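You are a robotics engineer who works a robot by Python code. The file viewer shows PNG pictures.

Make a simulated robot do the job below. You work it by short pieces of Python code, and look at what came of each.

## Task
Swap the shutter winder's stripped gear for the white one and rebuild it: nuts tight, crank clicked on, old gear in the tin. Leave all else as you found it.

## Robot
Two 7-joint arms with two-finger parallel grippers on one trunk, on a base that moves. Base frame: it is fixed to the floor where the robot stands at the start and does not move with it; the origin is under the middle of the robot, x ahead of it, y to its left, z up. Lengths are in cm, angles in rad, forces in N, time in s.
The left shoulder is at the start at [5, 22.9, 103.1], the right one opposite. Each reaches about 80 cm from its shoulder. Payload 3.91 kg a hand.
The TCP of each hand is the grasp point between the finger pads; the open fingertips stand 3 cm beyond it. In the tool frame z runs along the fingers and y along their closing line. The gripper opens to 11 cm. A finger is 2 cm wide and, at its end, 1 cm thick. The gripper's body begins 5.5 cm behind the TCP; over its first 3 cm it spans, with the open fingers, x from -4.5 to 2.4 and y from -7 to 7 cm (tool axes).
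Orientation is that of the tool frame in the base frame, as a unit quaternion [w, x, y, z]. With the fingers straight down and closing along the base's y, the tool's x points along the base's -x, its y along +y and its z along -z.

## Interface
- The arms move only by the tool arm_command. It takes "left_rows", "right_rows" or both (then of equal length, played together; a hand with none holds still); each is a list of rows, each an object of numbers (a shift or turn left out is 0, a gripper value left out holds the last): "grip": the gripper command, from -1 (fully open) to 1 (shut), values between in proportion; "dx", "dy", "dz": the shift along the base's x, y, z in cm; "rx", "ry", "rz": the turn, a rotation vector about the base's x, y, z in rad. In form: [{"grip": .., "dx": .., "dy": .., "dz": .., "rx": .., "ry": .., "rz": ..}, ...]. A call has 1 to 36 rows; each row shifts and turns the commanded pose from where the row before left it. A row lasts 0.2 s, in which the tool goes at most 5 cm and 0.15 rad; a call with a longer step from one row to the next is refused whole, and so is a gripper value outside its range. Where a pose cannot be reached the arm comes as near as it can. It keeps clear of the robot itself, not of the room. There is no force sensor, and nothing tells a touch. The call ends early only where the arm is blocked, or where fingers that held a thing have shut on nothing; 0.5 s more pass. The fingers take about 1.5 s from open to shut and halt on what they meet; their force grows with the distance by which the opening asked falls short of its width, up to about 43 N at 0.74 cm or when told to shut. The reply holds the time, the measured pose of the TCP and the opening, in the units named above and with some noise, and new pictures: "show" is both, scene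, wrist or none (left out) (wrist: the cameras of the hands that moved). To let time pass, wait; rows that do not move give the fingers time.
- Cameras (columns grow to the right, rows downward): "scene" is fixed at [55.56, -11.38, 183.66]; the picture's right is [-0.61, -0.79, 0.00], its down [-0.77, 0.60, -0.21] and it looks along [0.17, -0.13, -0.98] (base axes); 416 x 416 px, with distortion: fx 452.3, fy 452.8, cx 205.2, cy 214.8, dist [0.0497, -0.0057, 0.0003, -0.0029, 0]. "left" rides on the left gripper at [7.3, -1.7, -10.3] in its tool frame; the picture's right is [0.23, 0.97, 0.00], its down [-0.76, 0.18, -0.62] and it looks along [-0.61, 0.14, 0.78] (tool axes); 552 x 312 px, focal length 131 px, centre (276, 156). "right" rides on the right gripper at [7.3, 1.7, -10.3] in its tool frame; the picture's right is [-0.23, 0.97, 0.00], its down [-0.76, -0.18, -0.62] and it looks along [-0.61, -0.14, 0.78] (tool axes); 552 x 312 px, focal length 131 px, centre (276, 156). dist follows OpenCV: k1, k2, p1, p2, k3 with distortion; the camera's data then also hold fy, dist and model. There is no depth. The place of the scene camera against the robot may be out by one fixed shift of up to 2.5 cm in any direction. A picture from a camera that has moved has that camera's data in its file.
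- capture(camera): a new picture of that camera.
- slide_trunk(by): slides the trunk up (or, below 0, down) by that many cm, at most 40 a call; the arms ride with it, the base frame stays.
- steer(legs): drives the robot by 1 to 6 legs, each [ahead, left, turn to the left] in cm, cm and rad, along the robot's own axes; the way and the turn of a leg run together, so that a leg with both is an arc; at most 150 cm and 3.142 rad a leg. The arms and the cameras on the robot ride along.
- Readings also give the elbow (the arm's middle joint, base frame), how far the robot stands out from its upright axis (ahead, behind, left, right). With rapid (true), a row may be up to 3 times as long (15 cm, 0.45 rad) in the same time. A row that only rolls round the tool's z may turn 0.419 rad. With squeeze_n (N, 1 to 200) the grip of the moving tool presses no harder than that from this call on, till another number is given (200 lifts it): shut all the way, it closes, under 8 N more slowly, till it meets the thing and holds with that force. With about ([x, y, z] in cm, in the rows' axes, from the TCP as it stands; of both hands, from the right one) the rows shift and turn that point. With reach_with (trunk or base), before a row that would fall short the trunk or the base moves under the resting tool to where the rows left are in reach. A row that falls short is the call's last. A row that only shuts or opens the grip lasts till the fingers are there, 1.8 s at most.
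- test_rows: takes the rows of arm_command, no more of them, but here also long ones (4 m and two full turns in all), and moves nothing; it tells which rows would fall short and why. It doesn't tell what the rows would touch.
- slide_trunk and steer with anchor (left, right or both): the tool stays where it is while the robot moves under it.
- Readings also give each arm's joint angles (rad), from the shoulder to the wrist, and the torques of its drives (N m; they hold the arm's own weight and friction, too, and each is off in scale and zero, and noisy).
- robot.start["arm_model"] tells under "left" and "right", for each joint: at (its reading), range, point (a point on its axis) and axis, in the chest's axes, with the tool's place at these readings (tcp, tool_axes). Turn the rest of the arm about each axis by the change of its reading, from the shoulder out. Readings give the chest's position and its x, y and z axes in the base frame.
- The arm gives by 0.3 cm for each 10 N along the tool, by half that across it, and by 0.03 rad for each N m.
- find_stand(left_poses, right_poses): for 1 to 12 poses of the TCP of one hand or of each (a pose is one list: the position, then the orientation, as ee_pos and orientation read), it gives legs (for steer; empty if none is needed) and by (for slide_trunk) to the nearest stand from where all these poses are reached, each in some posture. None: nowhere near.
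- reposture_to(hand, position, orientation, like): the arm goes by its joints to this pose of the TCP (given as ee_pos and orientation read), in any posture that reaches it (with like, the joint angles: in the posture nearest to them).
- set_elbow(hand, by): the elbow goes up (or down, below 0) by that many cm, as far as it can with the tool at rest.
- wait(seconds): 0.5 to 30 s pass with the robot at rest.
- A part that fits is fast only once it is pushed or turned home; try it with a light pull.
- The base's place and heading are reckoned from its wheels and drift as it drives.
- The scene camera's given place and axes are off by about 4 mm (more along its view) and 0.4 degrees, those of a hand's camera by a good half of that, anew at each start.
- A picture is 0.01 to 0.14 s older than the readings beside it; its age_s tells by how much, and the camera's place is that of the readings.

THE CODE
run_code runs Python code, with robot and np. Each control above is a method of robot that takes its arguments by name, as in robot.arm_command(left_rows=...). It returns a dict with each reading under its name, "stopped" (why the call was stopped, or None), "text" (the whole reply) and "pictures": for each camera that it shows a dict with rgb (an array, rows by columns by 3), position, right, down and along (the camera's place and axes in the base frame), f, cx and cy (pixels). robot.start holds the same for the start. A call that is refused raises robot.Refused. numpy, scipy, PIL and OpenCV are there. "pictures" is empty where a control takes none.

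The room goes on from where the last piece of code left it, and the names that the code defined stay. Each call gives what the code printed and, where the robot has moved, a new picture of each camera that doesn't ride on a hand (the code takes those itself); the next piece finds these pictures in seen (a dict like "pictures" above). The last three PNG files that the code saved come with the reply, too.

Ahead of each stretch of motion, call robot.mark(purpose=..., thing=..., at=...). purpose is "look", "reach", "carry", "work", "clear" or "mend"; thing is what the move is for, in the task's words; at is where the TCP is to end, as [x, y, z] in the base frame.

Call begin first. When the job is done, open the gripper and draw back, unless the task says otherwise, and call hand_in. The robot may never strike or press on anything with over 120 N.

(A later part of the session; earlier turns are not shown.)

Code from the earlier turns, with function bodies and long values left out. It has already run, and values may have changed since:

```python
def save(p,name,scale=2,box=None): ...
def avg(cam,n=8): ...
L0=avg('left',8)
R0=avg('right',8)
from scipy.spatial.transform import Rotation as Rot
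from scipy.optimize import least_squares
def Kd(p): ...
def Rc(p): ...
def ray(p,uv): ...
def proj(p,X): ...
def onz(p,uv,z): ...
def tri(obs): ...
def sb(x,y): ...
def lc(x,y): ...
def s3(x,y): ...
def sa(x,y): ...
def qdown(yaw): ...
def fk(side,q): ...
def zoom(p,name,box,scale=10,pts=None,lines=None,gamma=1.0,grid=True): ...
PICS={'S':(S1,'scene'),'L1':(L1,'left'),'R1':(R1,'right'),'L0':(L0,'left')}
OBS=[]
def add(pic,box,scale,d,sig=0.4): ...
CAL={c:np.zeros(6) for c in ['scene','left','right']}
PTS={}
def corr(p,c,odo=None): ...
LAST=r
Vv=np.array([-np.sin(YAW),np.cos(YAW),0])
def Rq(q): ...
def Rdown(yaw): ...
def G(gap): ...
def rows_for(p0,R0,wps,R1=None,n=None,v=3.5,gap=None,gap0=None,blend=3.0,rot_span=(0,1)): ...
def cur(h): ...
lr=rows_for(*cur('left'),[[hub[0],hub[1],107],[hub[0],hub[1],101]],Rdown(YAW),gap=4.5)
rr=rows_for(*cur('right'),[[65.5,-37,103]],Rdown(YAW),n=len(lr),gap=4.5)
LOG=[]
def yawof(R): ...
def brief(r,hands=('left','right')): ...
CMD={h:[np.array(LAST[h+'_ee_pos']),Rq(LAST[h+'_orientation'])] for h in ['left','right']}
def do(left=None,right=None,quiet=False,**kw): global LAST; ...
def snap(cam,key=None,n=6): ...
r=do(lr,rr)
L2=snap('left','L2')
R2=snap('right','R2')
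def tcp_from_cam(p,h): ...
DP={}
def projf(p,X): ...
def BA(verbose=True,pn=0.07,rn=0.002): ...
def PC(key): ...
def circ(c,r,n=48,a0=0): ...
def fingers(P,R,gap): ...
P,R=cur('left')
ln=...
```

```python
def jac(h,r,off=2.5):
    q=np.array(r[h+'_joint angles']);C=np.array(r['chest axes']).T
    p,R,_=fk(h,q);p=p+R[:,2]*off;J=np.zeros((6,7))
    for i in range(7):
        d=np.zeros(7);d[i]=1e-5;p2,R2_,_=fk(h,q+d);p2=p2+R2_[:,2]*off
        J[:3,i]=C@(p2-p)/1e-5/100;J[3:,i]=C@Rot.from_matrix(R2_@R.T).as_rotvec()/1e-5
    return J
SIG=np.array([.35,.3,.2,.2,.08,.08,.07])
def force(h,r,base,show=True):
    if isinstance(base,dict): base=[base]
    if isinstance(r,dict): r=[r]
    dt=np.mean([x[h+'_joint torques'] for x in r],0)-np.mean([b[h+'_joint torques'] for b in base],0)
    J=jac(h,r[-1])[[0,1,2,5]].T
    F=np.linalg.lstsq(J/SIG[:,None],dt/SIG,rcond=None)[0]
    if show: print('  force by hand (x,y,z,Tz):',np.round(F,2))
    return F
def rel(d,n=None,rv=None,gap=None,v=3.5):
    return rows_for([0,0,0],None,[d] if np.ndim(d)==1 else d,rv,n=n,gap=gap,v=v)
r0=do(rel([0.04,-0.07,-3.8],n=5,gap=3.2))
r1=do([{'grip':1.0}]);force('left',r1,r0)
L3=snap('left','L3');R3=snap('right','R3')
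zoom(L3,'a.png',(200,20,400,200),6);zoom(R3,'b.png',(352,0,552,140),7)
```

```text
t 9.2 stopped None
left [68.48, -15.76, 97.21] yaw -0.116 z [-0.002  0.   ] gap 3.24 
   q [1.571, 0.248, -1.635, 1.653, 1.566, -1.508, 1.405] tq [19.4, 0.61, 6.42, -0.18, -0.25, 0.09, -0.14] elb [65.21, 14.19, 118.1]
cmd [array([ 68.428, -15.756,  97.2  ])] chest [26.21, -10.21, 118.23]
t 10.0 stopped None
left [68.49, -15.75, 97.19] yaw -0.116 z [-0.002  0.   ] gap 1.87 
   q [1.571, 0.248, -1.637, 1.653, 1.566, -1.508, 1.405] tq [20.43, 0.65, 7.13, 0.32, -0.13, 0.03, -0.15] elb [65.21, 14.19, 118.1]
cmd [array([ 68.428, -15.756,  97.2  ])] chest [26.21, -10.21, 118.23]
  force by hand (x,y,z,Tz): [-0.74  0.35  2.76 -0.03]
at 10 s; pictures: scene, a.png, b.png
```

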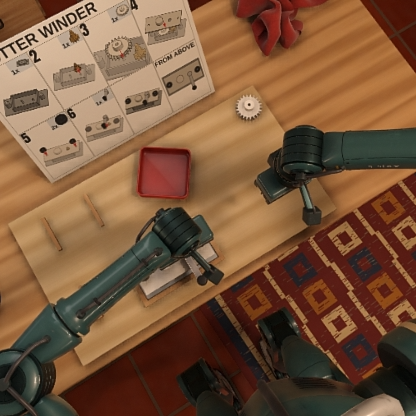

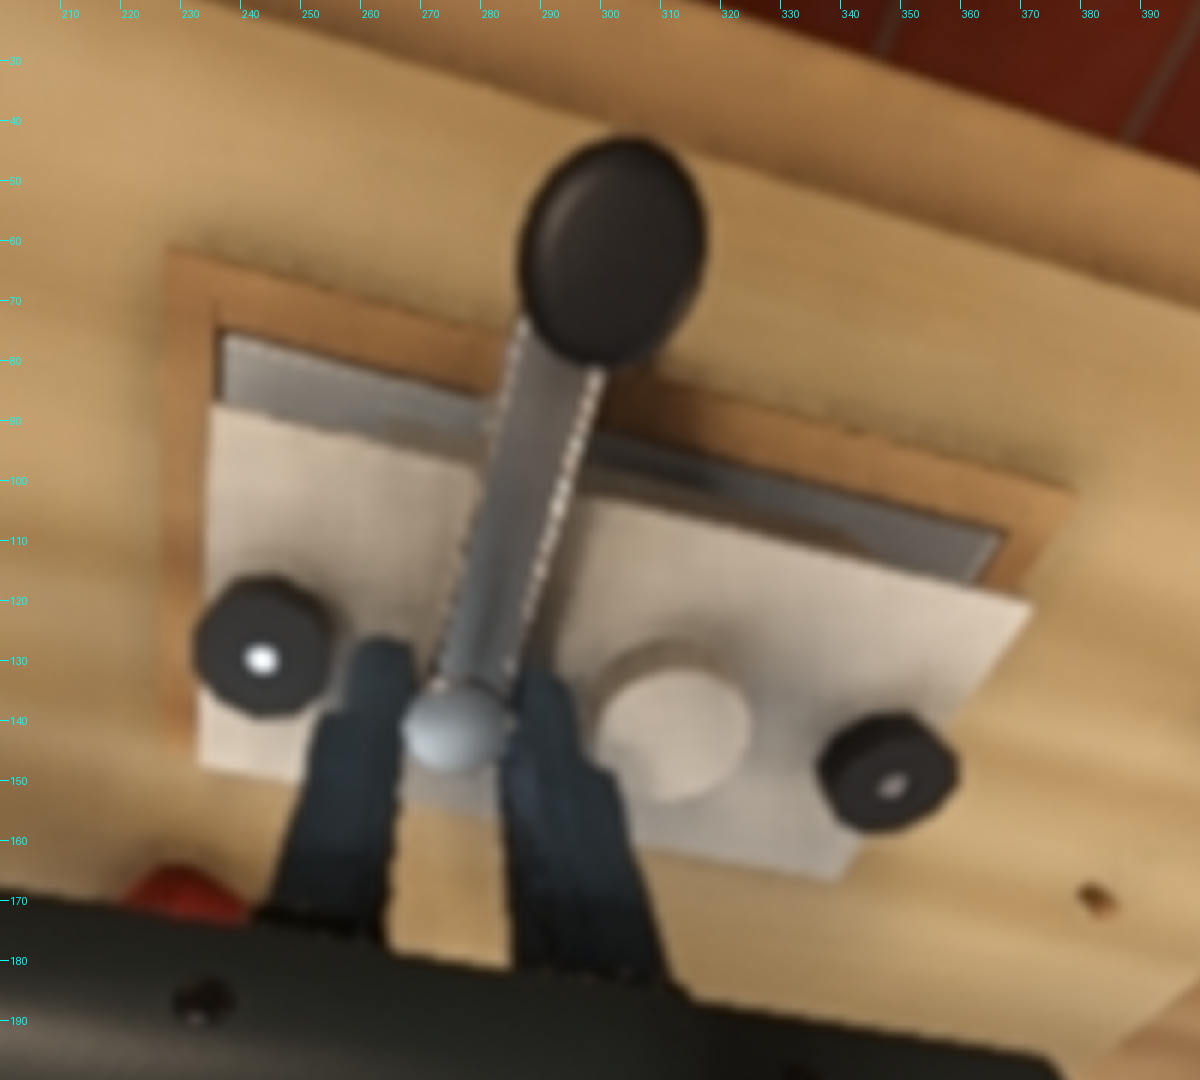

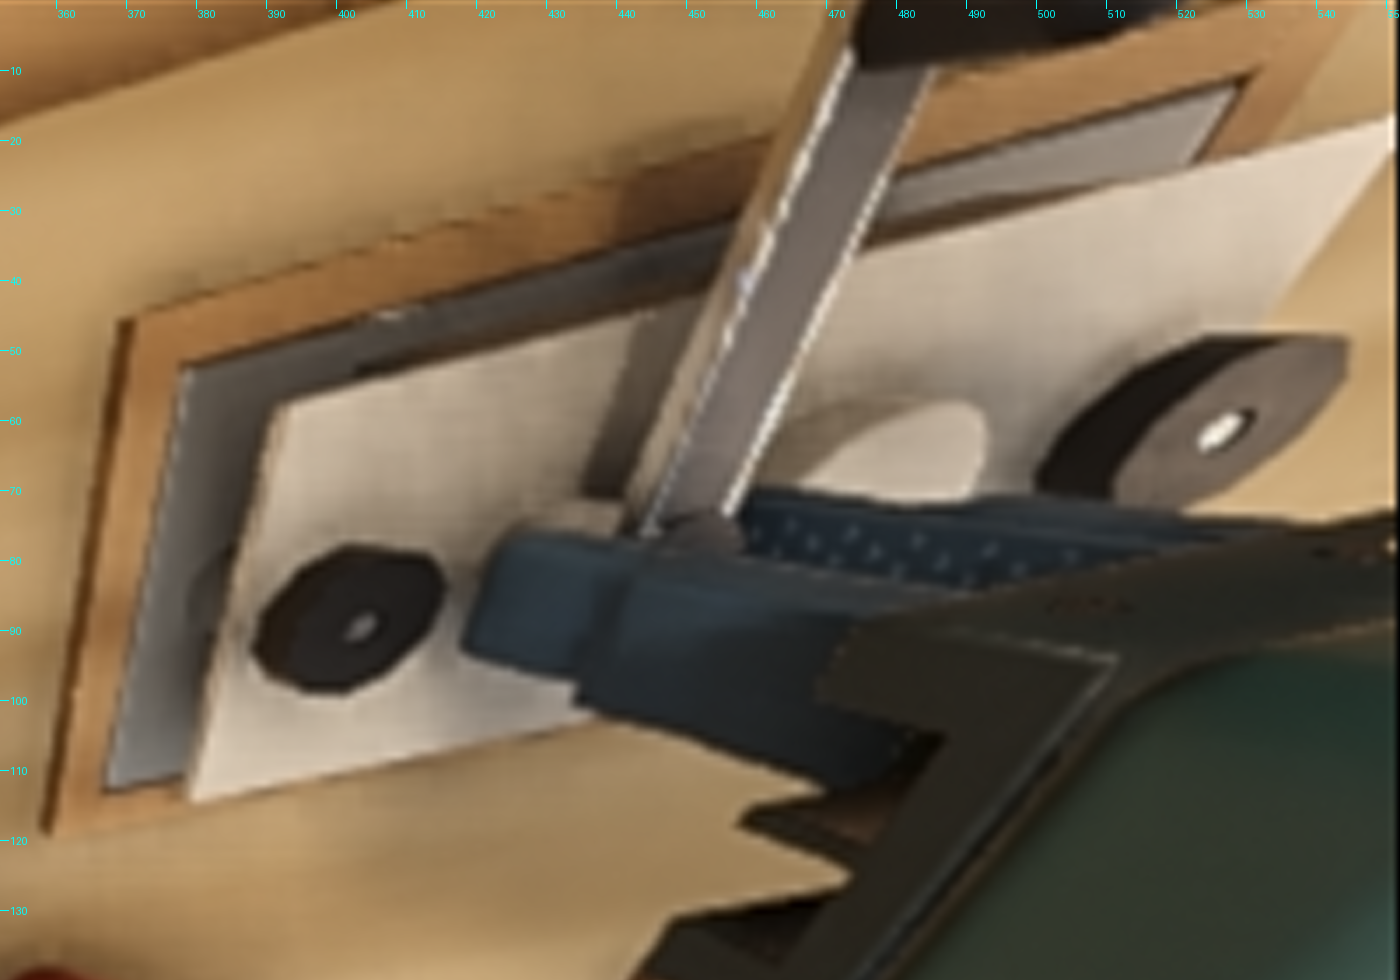

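```python
CRANK=[CMD['left'][0].copy(),CMD['left'][1]];rc0=r1
robot.mark(purpose='work',thing='crank',at=[68.4,-15.8,100])
r2=do(rel([0,0,0.7],n=4));force('left',r2,[r0,r1])
a=snap('left');b=snap('right')
zoom(a,'a.png',(200,20,400,200),6);zoom(b,'b.png',(352,0,552,140),7)
```

```text
t 11.1 stopped None
left [68.39, -15.68, 97.87] yaw -0.116 z [-0.002  0.   ] gap 1.87 
   q [1.58, 0.248, -1.627, 1.655, 1.574, -1.518, 1.405] tq [21.51, 1.16, 7.2, 0.03, -0.21, -0.04, -0.14] elb [64.97, 14.39, 118.1]
cmd [array([ 68.428, -15.756,  97.9  ])] chest [26.22, -10.21, 118.23]
  force by hand (x,y,z,Tz): [0.22 0.73 2.56 0.01]
at 11 s; pictures: scene, a.png, b.png
```

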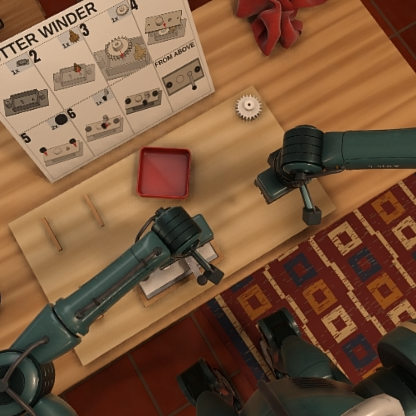

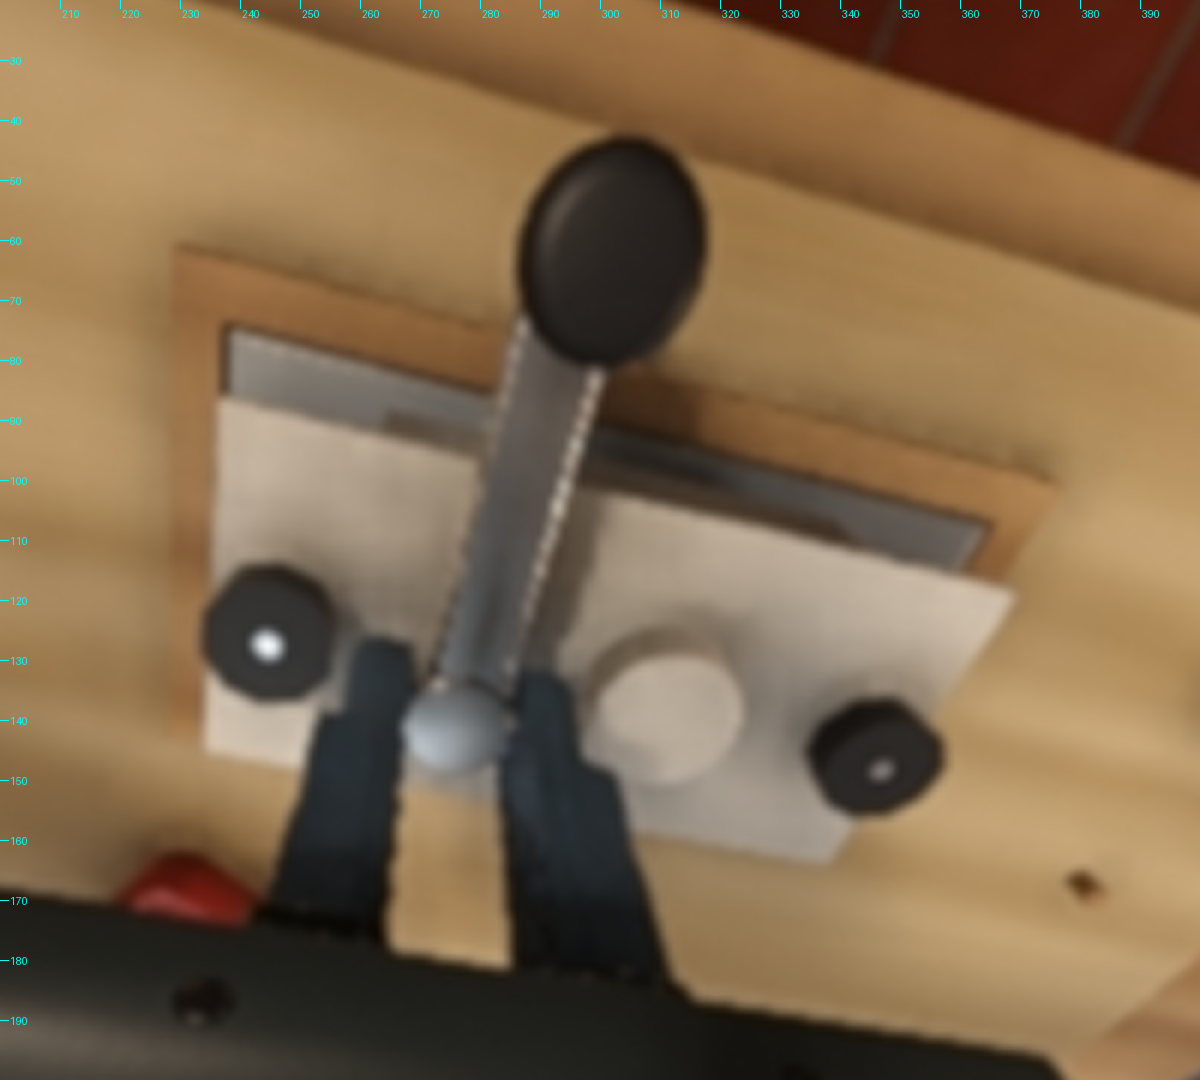

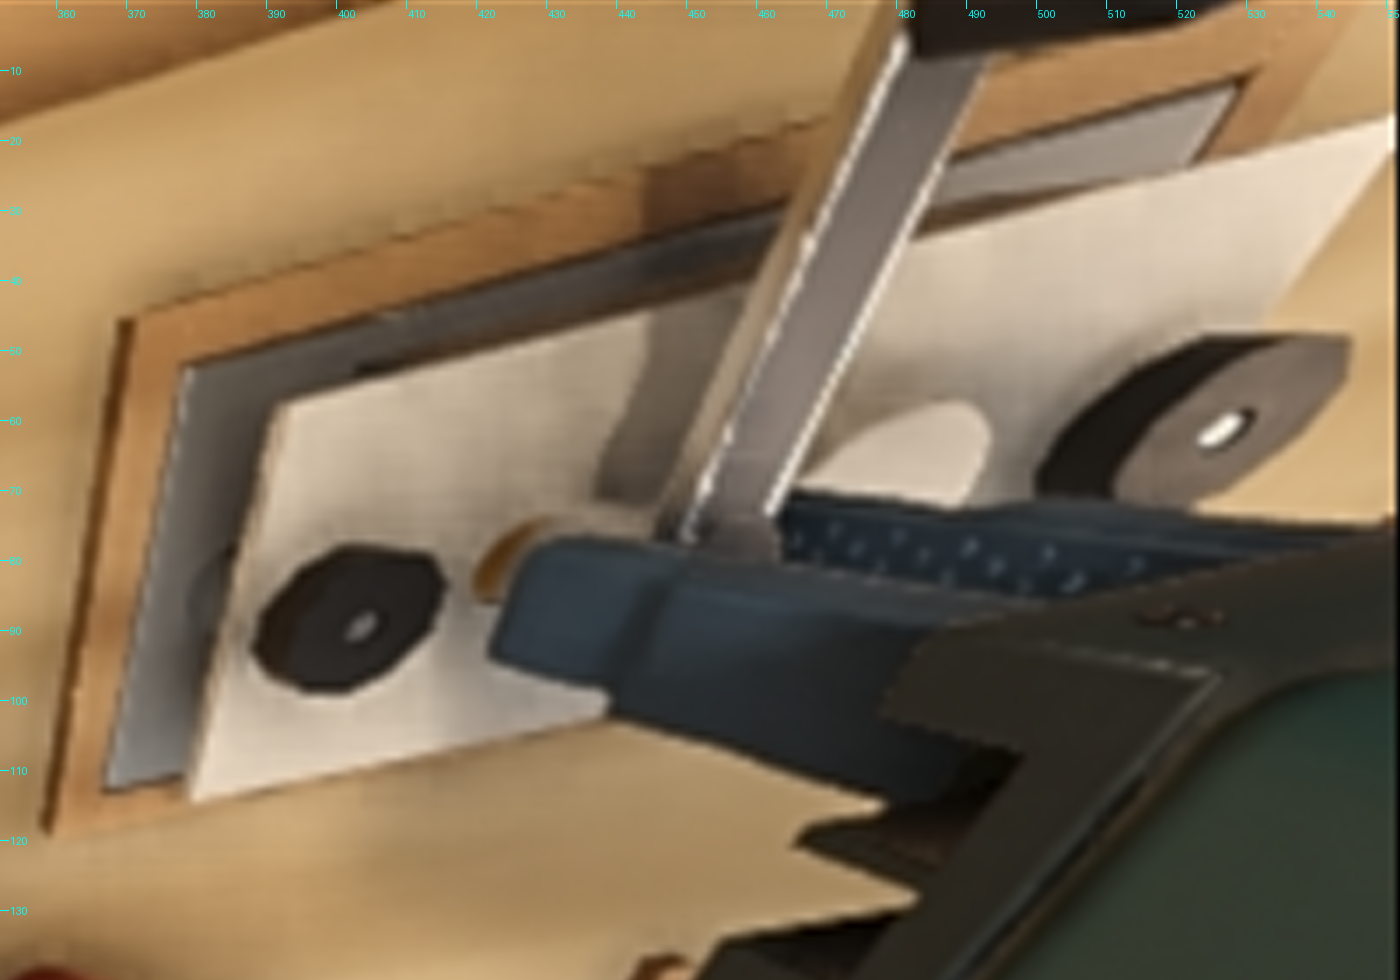

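```python
robot.mark(purpose='carry',thing='crank',at=[75.9,5.4,94])
r3=do(rel([0,0,2.6],n=4));force('left',r3,[r0,r1])
L4=snap('left','L4');R4=snap('right','R4')
H=PTS['hub']+[0,0,3.3]
zoom(L4,'a.png',(220,60,420,190),7);zoom(R4,'b.png',(382,20,552,130),8,lines=[circ(H,1),circ(H-[0,0,2.8],1)])
```

```text
t 12.4 stopped None
left [68.52, -15.78, 100.43] yaw -0.116 z [0. 0.] gap 1.87 
   q [1.62, 0.248, -1.587, 1.653, 1.616, -1.566, 1.405] tq [21.19, 0.78, 7.19, -0.19, -0.05, -0.14, -0.19] elb [64.82, 14.19, 119.86]
cmd [array([ 68.428, -15.756, 100.5  ])] chest [26.22, -10.21, 118.23]
  force by hand (x,y,z,Tz): [-0.34  0.98  2.52 -0.01]
at 12 s; pictures: scene, a.png, b.png
```

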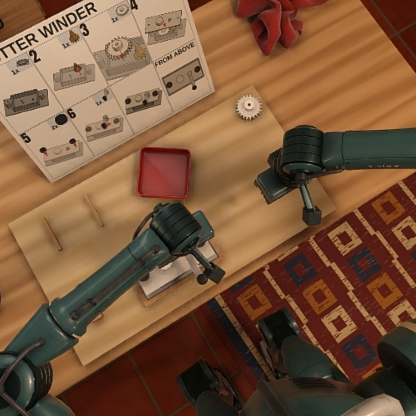

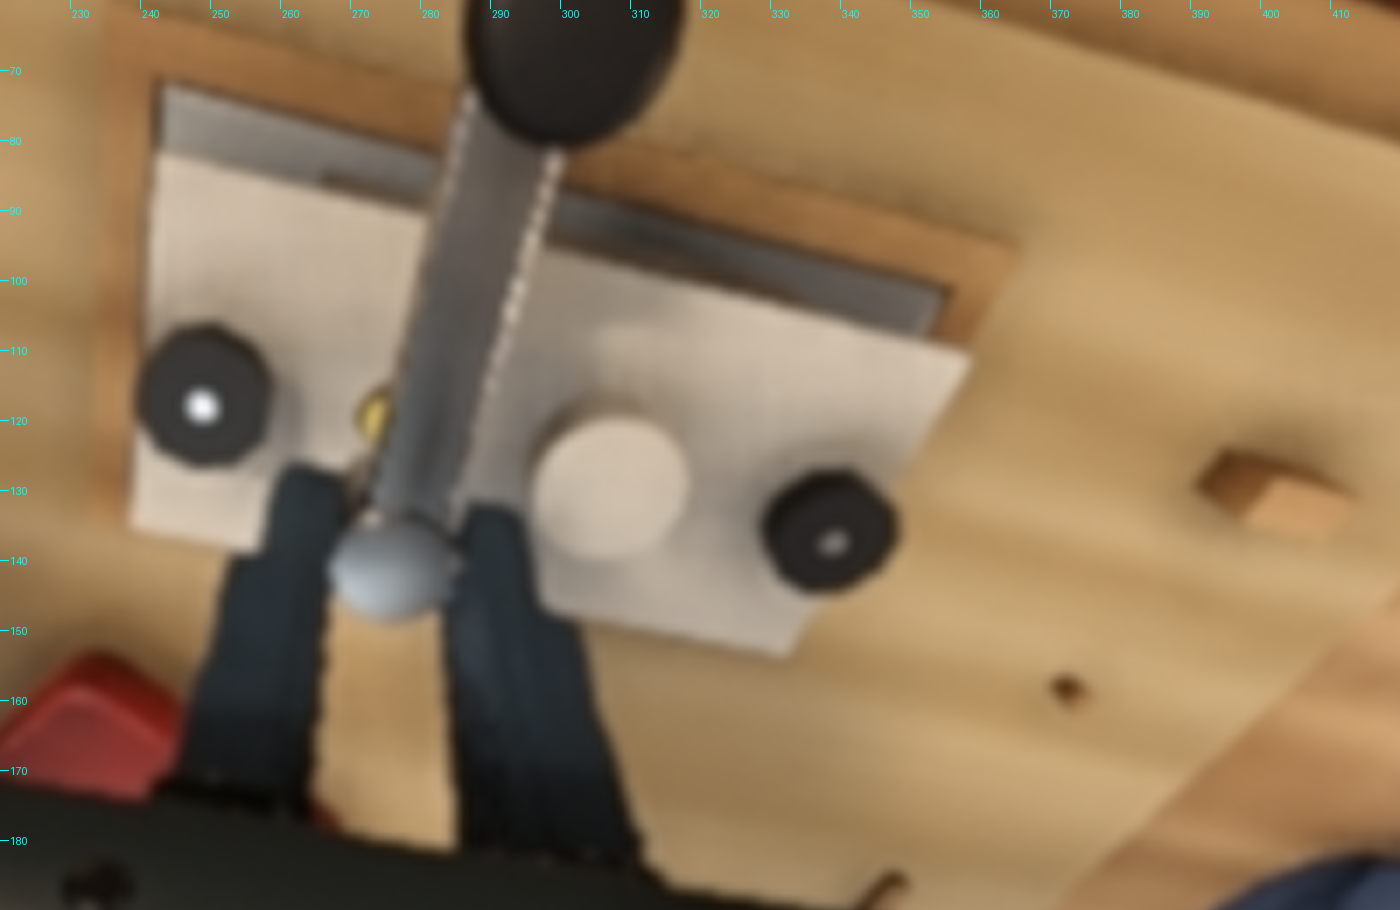

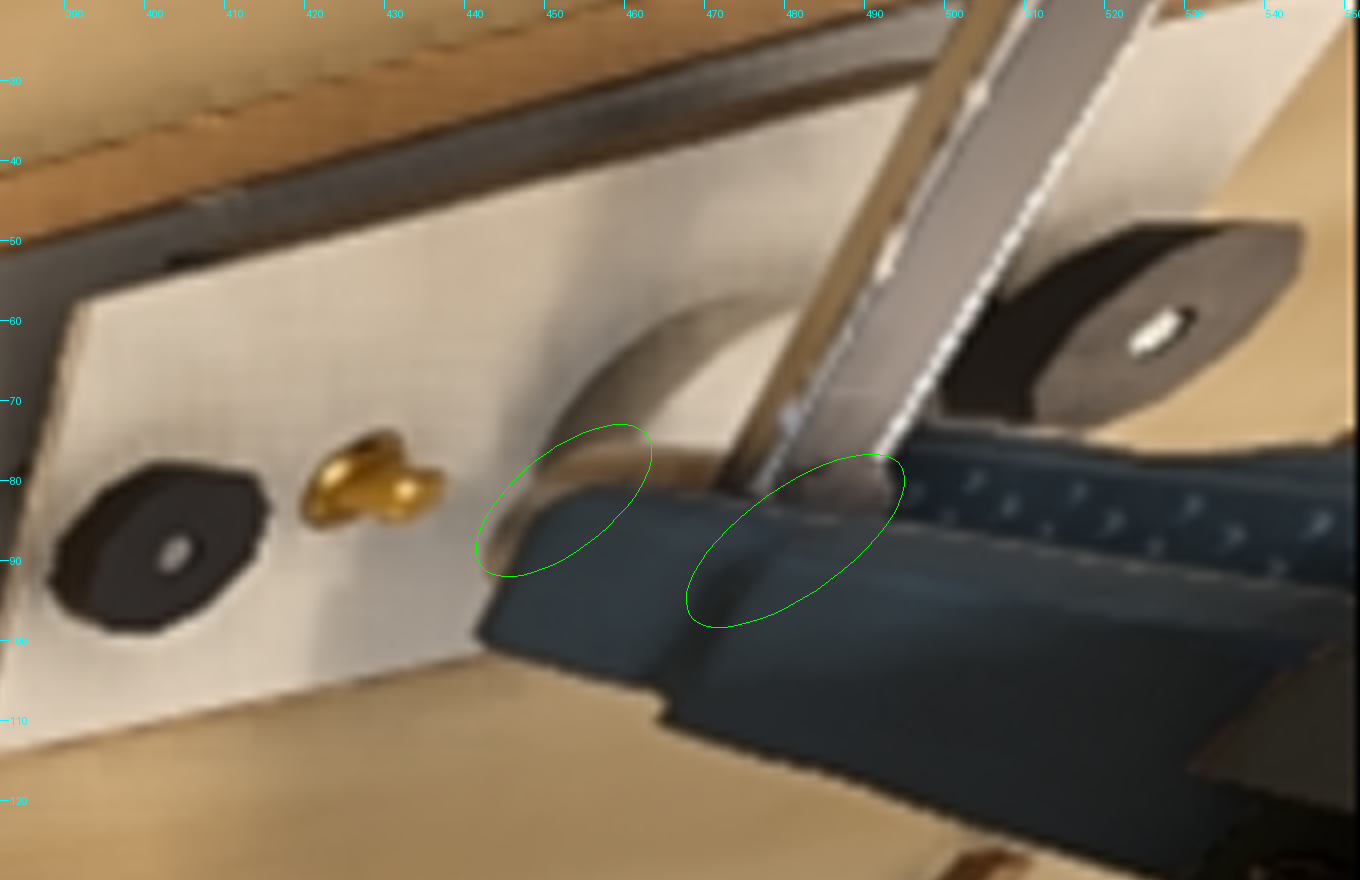

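```python
def to(h,wps,R1=None,**kw):
    if np.ndim(wps)==1: wps=[wps]
    return rows_for(CMD[h][0],CMD[h][1],wps,R1,**kw)
tp=PTS['peg']-PTS['hub']+CRANK[0];tp[2]=96.8
w1=tp-7*Vv;w1[2]=100.8
r=do(to('left',[w1,tp-2.2*Vv],v=3.2))
L5=snap('left','L5');R5=snap('right','R5');S5=snap('scene')
zoom(L5,'a.png',(100,20,340,180),6,pts=[PTS['peg'],PTS['blk']]);zoom(R5,'b.png',(372,30,552,140),8,pts=[PTS['peg']]);zoom(S5,'c.png',(160,225,215,275),20)
```

```text
t 14.8 stopped None
left [75.75, 3.29, 96.74] yaw -0.116 z [0. 0.] gap 1.87 
   q [1.573, 0.752, -1.646, 1.724, 1.559, -1.499, 0.972] tq [19.63, 0.7, 6.78, -0.14, -0.11, 0.04, -0.15] elb [59.94, 28.83, 117.79]
cmd [array([75.708,  3.201, 96.8  ])] chest [26.31, -10.15, 117.95]
at 15 s; pictures: scene, a.png, b.png, c.png
```

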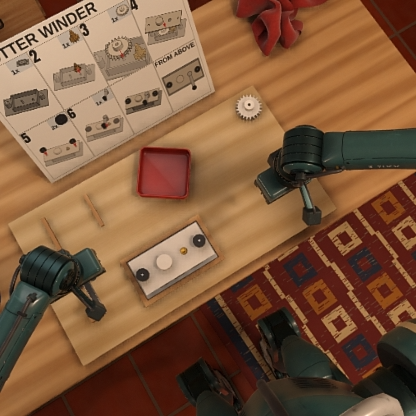

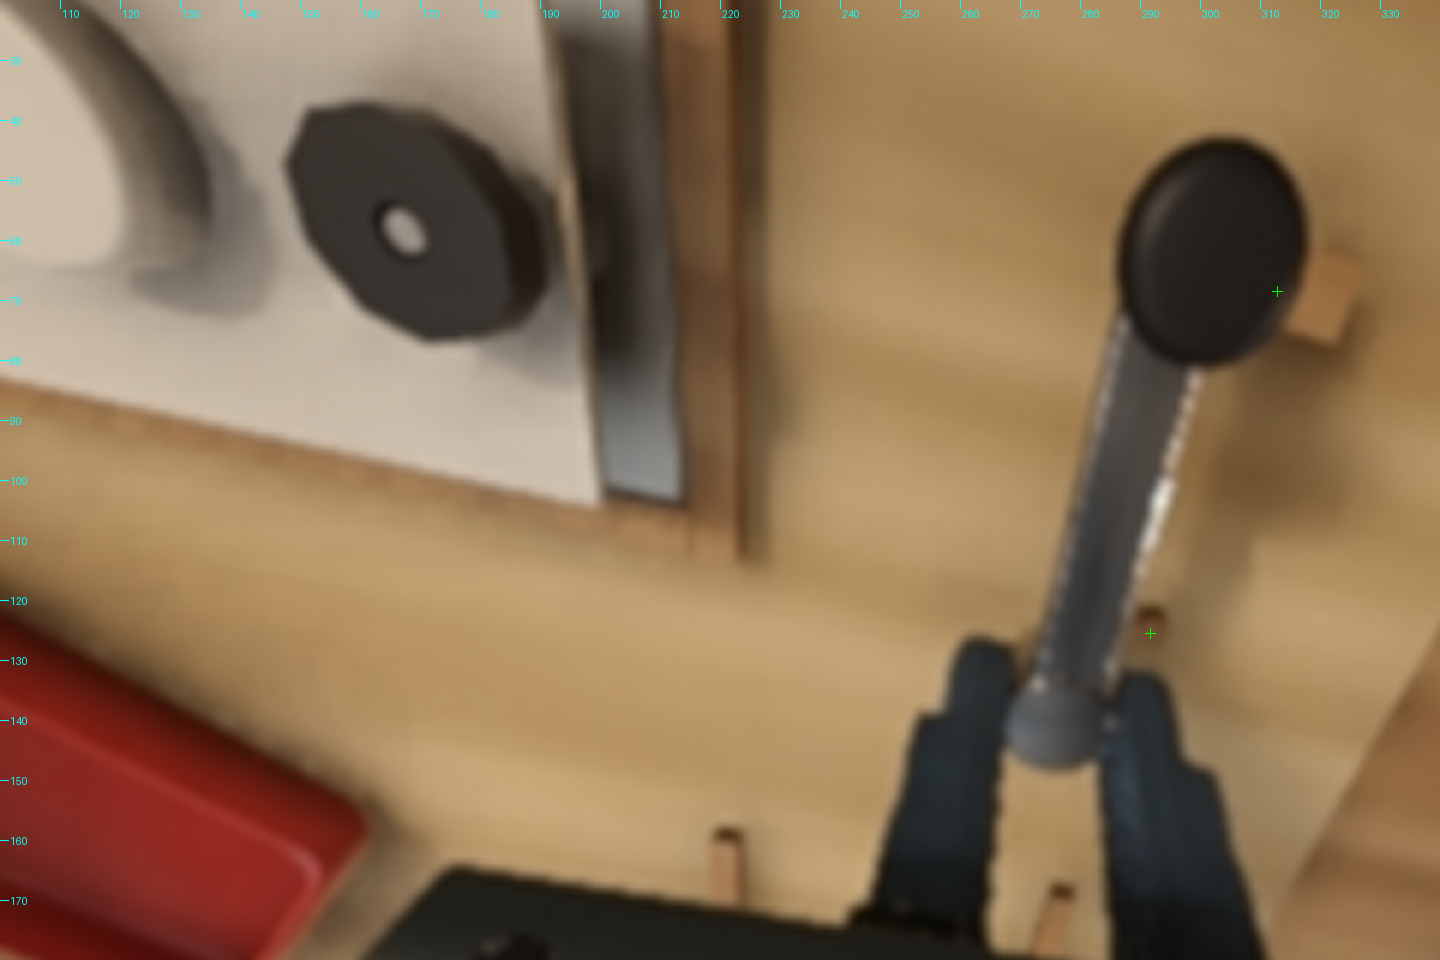

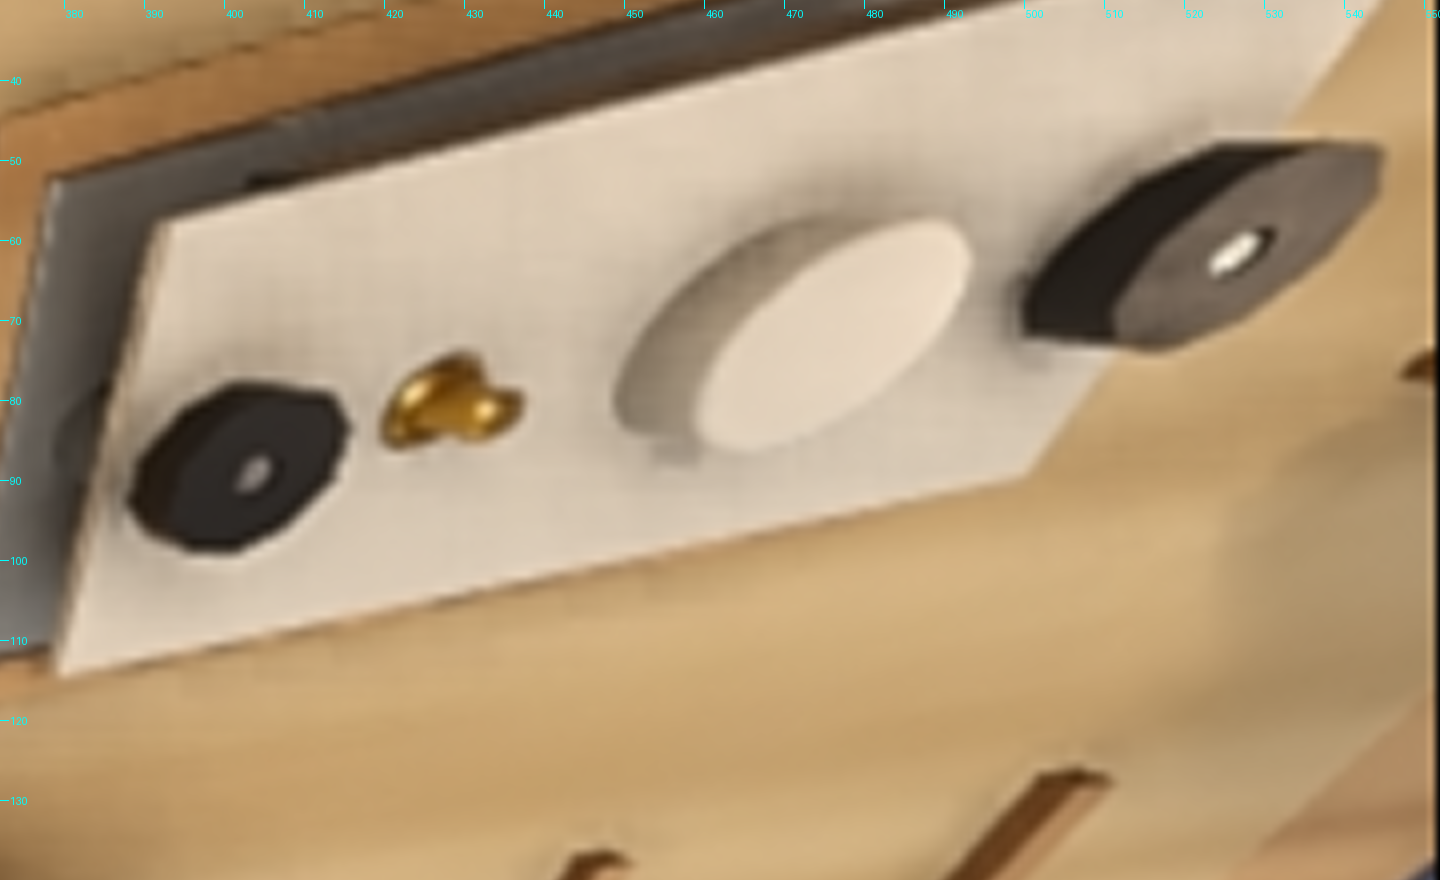

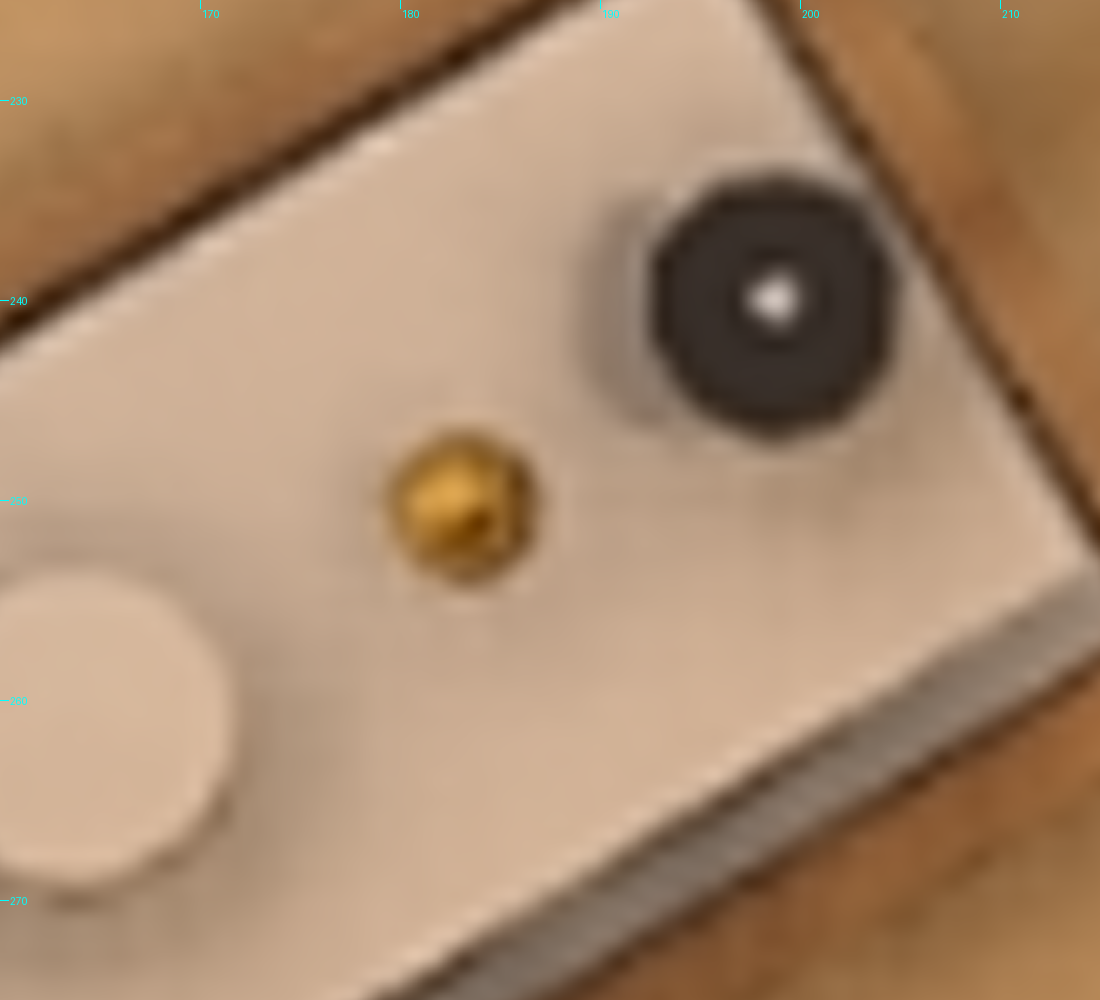

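```python
rb=r
t1=tp.copy();t1[2]=95.8;t2=tp.copy();t2[2]=94.15
r=do(to('left',[t1,t2],n=7,blend=0.8));F=force('left',r,rb)
if F[2]>-5:
    r=do(rel([0,0,-0.55],n=3));F=force('left',r,rb)
a=snap('left')
zoom(a,'a.png',(160,20,360,180),6)
```

```text
t 16.3 stopped None
left [76.03, 5.21, 94.35] yaw -0.114 z [0.002 0.006] gap 1.87 
   q [1.527, 0.799, -1.658, 1.721, 1.518, -1.461, 0.927] tq [16.6, 0.56, 5.31, 0.73, -0.2, 0.51, -0.16] elb [59.38, 29.97, 116.69]
cmd [array([75.951,  5.388, 94.15 ])] chest [26.16, -10.28, 118.07]
  force by hand (x,y,z,Tz): [ 0.81 -1.82 -6.67 -0.08]
at 16 s; pictures: scene, a.png
```

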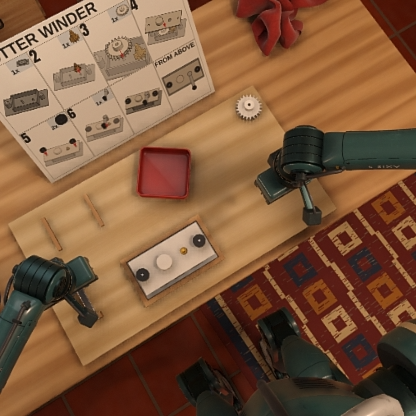

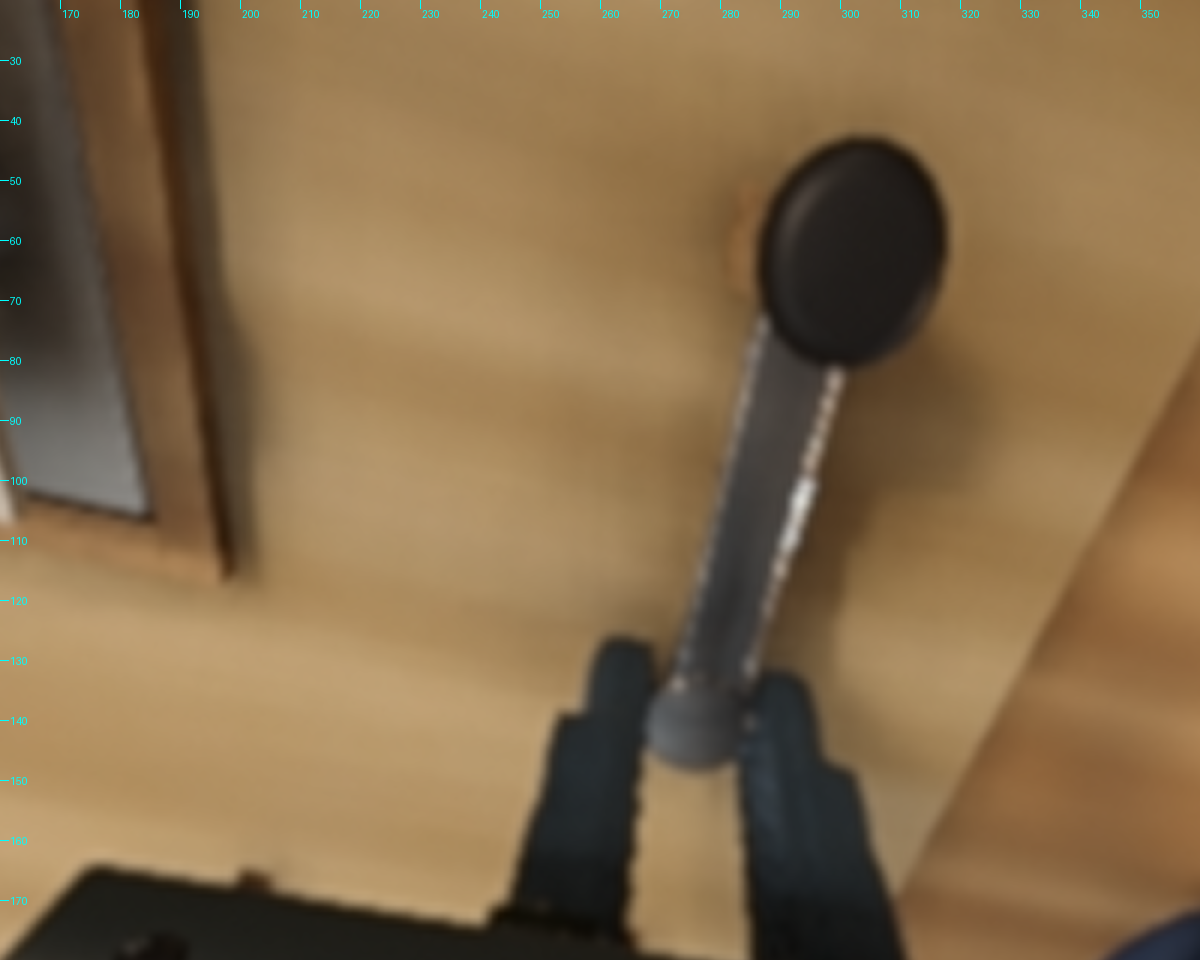

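```python
L6=snap('left','L6')
add('L5',(100,20),6,dict(studL=(404,231),cFL=(597,506),bFL=(682,499),peg=(1150,632),r2n=(728,838),r1n=(1060,895),fFLt=(738,560)))
add('L3',(200,20),6,dict(studL=(893,787),studR=(261,659),cFL=(838,880),cFR=(196,765),cNR=(213,404),cNL=(1036,606),knob=(673,735),hubI=(458,728),bNR=(222,331),bNL=(1005,533),fNR=(165,245),fNL=(1079,490),peg=(1110,908)))
add('L4',(220,60),7,dict(studL=(834,543),studR=(202,407),cFL=(788,657),cFR=(129,527),cNR=(155,153),cNL=(974,357),knob=(611,489),blk=(1300,507),peg=(1080,697),bNR=(163,84),bNL=(950,291),fNL=(1022,248)))
add('R5',(372,30),8,dict(studL=(1233,252),studR=(254,472),cFL=(1027,473),cFR=(62,675),cNR=(172,220),knob=(833,335)))
zoom(L6,'a.png',(60,10,300,190),6,pts=[PTS[k] for k in ['studL','cFL','bFL','r1n','r2n']])
zoom(L5,'b.png',(262,110,312,155),24,pts=[PTS['peg'],PTS['peg']-[0,0,1]])
```

```text
Traceback (most recent call last):
  File "code19", line 7, in <module>
    zoom(L6,'a.png',(60,10,300,190),6,pts=[PTS[k] for k in ['studL','cFL','bFL','r1n','r2n']])
                                           ~~~^^^
KeyError: 'bFL'
at 16 s; pictures: none, as the robot has not moved
```

```python
BA()
zoom(PC('L6'),'a.png',(60,10,300,190),6,pts=[PTS[k] for k in ['studL','cFL','bFL','r1n','r2n']])
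zoom(PC('L5'),'b.png',(262,110,312,155),24,pts=[PTS['peg'],PTS['peg']-[0,0,1]],lines=[circ(PTS['peg'],.35),circ(PTS['peg']-[0,0,1],.35)])
```

```text
scene [ 6.549 -0.333  0.041] [ 0.033 -1.408 -0.297] +- [0.445 0.497 0.299]
left [-1.938 -1.888  3.274] [-0.145 -0.176  0.075] +- [0.153 0.151 0.132]
right [-0.301 -0.226  0.661] [ 0.172  0.084 -0.131] +- [0.161 0.137 0.138]
S [ 0.459 -0.027  0.003] [ 0.    -0.003 -0.001]
L1 [-0.892  0.364  1.114] [-0.042 -0.002 -0.063]
R1 [-0.113  0.442 -1.318] [ 0.03  -0.002 -0.019]
L0 [ 0.021 -0.355 -0.244] [-0.006  0.002  0.005]
L2 [ 0.576 -0.899 -0.597] [ 0.047 -0.005  0.014]
R2 [-0.676  0.471  0.499] [ 0.036 -0.015 -0.009]
L3 [0.528 0.786 0.089] [-0.025 -0.016  0.076]
L4 [-0.813 -0.074 -0.178] [-0.004 -0.054 -0.064]
L5 [ 0.072 -0.286  0.604] [0.004 0.04  0.048]
R5 [ 0.717 -1.013  0.919] [-0.035  0.036  0.003]
B1 [96.102  9.909 89.304] [0.3   0.282 0.475]
B3 [ 56.169 -47.581  88.671] [0.184 0.374 0.791]
B4 [62.912 13.553 89.116] [0.188 0.251 0.262]
bFL [74.17  -5.112 89.693] [0.172 0.195 0.285]
bFR [ 72.356 -21.896  89.829] [0.164 0.168 0.195]
bNL [65.385 -4.061 89.816] [0.158 0.187 0.185]
bNR [ 63.537 -20.909  89.716] [0.15 0.16 0.19]
blk [68.91   6.035 90.989] [0.167 0.19  0.185]
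cFL [73.497 -5.422 92.539] [0.157 0.172 0.16 ]
cFR [ 71.785 -21.391  92.518] [0.155 0.159 0.171]
cNL [65.955 -4.583 92.427] [0.16  0.192 0.201]
cNR [ 64.26  -20.524  92.302] [0.147 0.158 0.173]
ck [ 61.244 -15.012  97.13 ] [0.146 0.163 0.171]
fFL [75.524 -4.039 88.837] [0.176 0.183 0.455]
fNL [64.394 -2.805 89.614] [0.161 0.209 0.242]
fNR [ 62.345 -21.852  89.624] [0.149 0.16  0.186]
gear [ 85.753 -46.946  91.03 ] [0.214 0.241 0.285]
hub [ 68.297 -15.818  95.359] [0.159 0.166 0.218]
knob [ 68.984 -11.364  93.773] [0.152 0.168 0.158]
peg [75.774  5.259 90.075] [0.171 0.186 0.185]
r1n [84.735  4.243 89.733] [0.194 0.194 0.218]
r2n [83.684 -5.556 89.627] [0.177 0.182 0.195]
shL [98.316 -2.297 88.544] [0.256 0.228 0.303]
shR [ 93.789 -43.656  88.571] [0.279 0.29  0.427]
studL [69.591 -6.432 93.907] [0.152 0.169 0.153]
studR [ 68.178 -19.542  93.813] [0.149 0.159 0.165]
rms 0.569749667020527 [('S', 'cNL', array([-0.8, -0.2]))]
at 16 s; pictures: a.png, b.png
```

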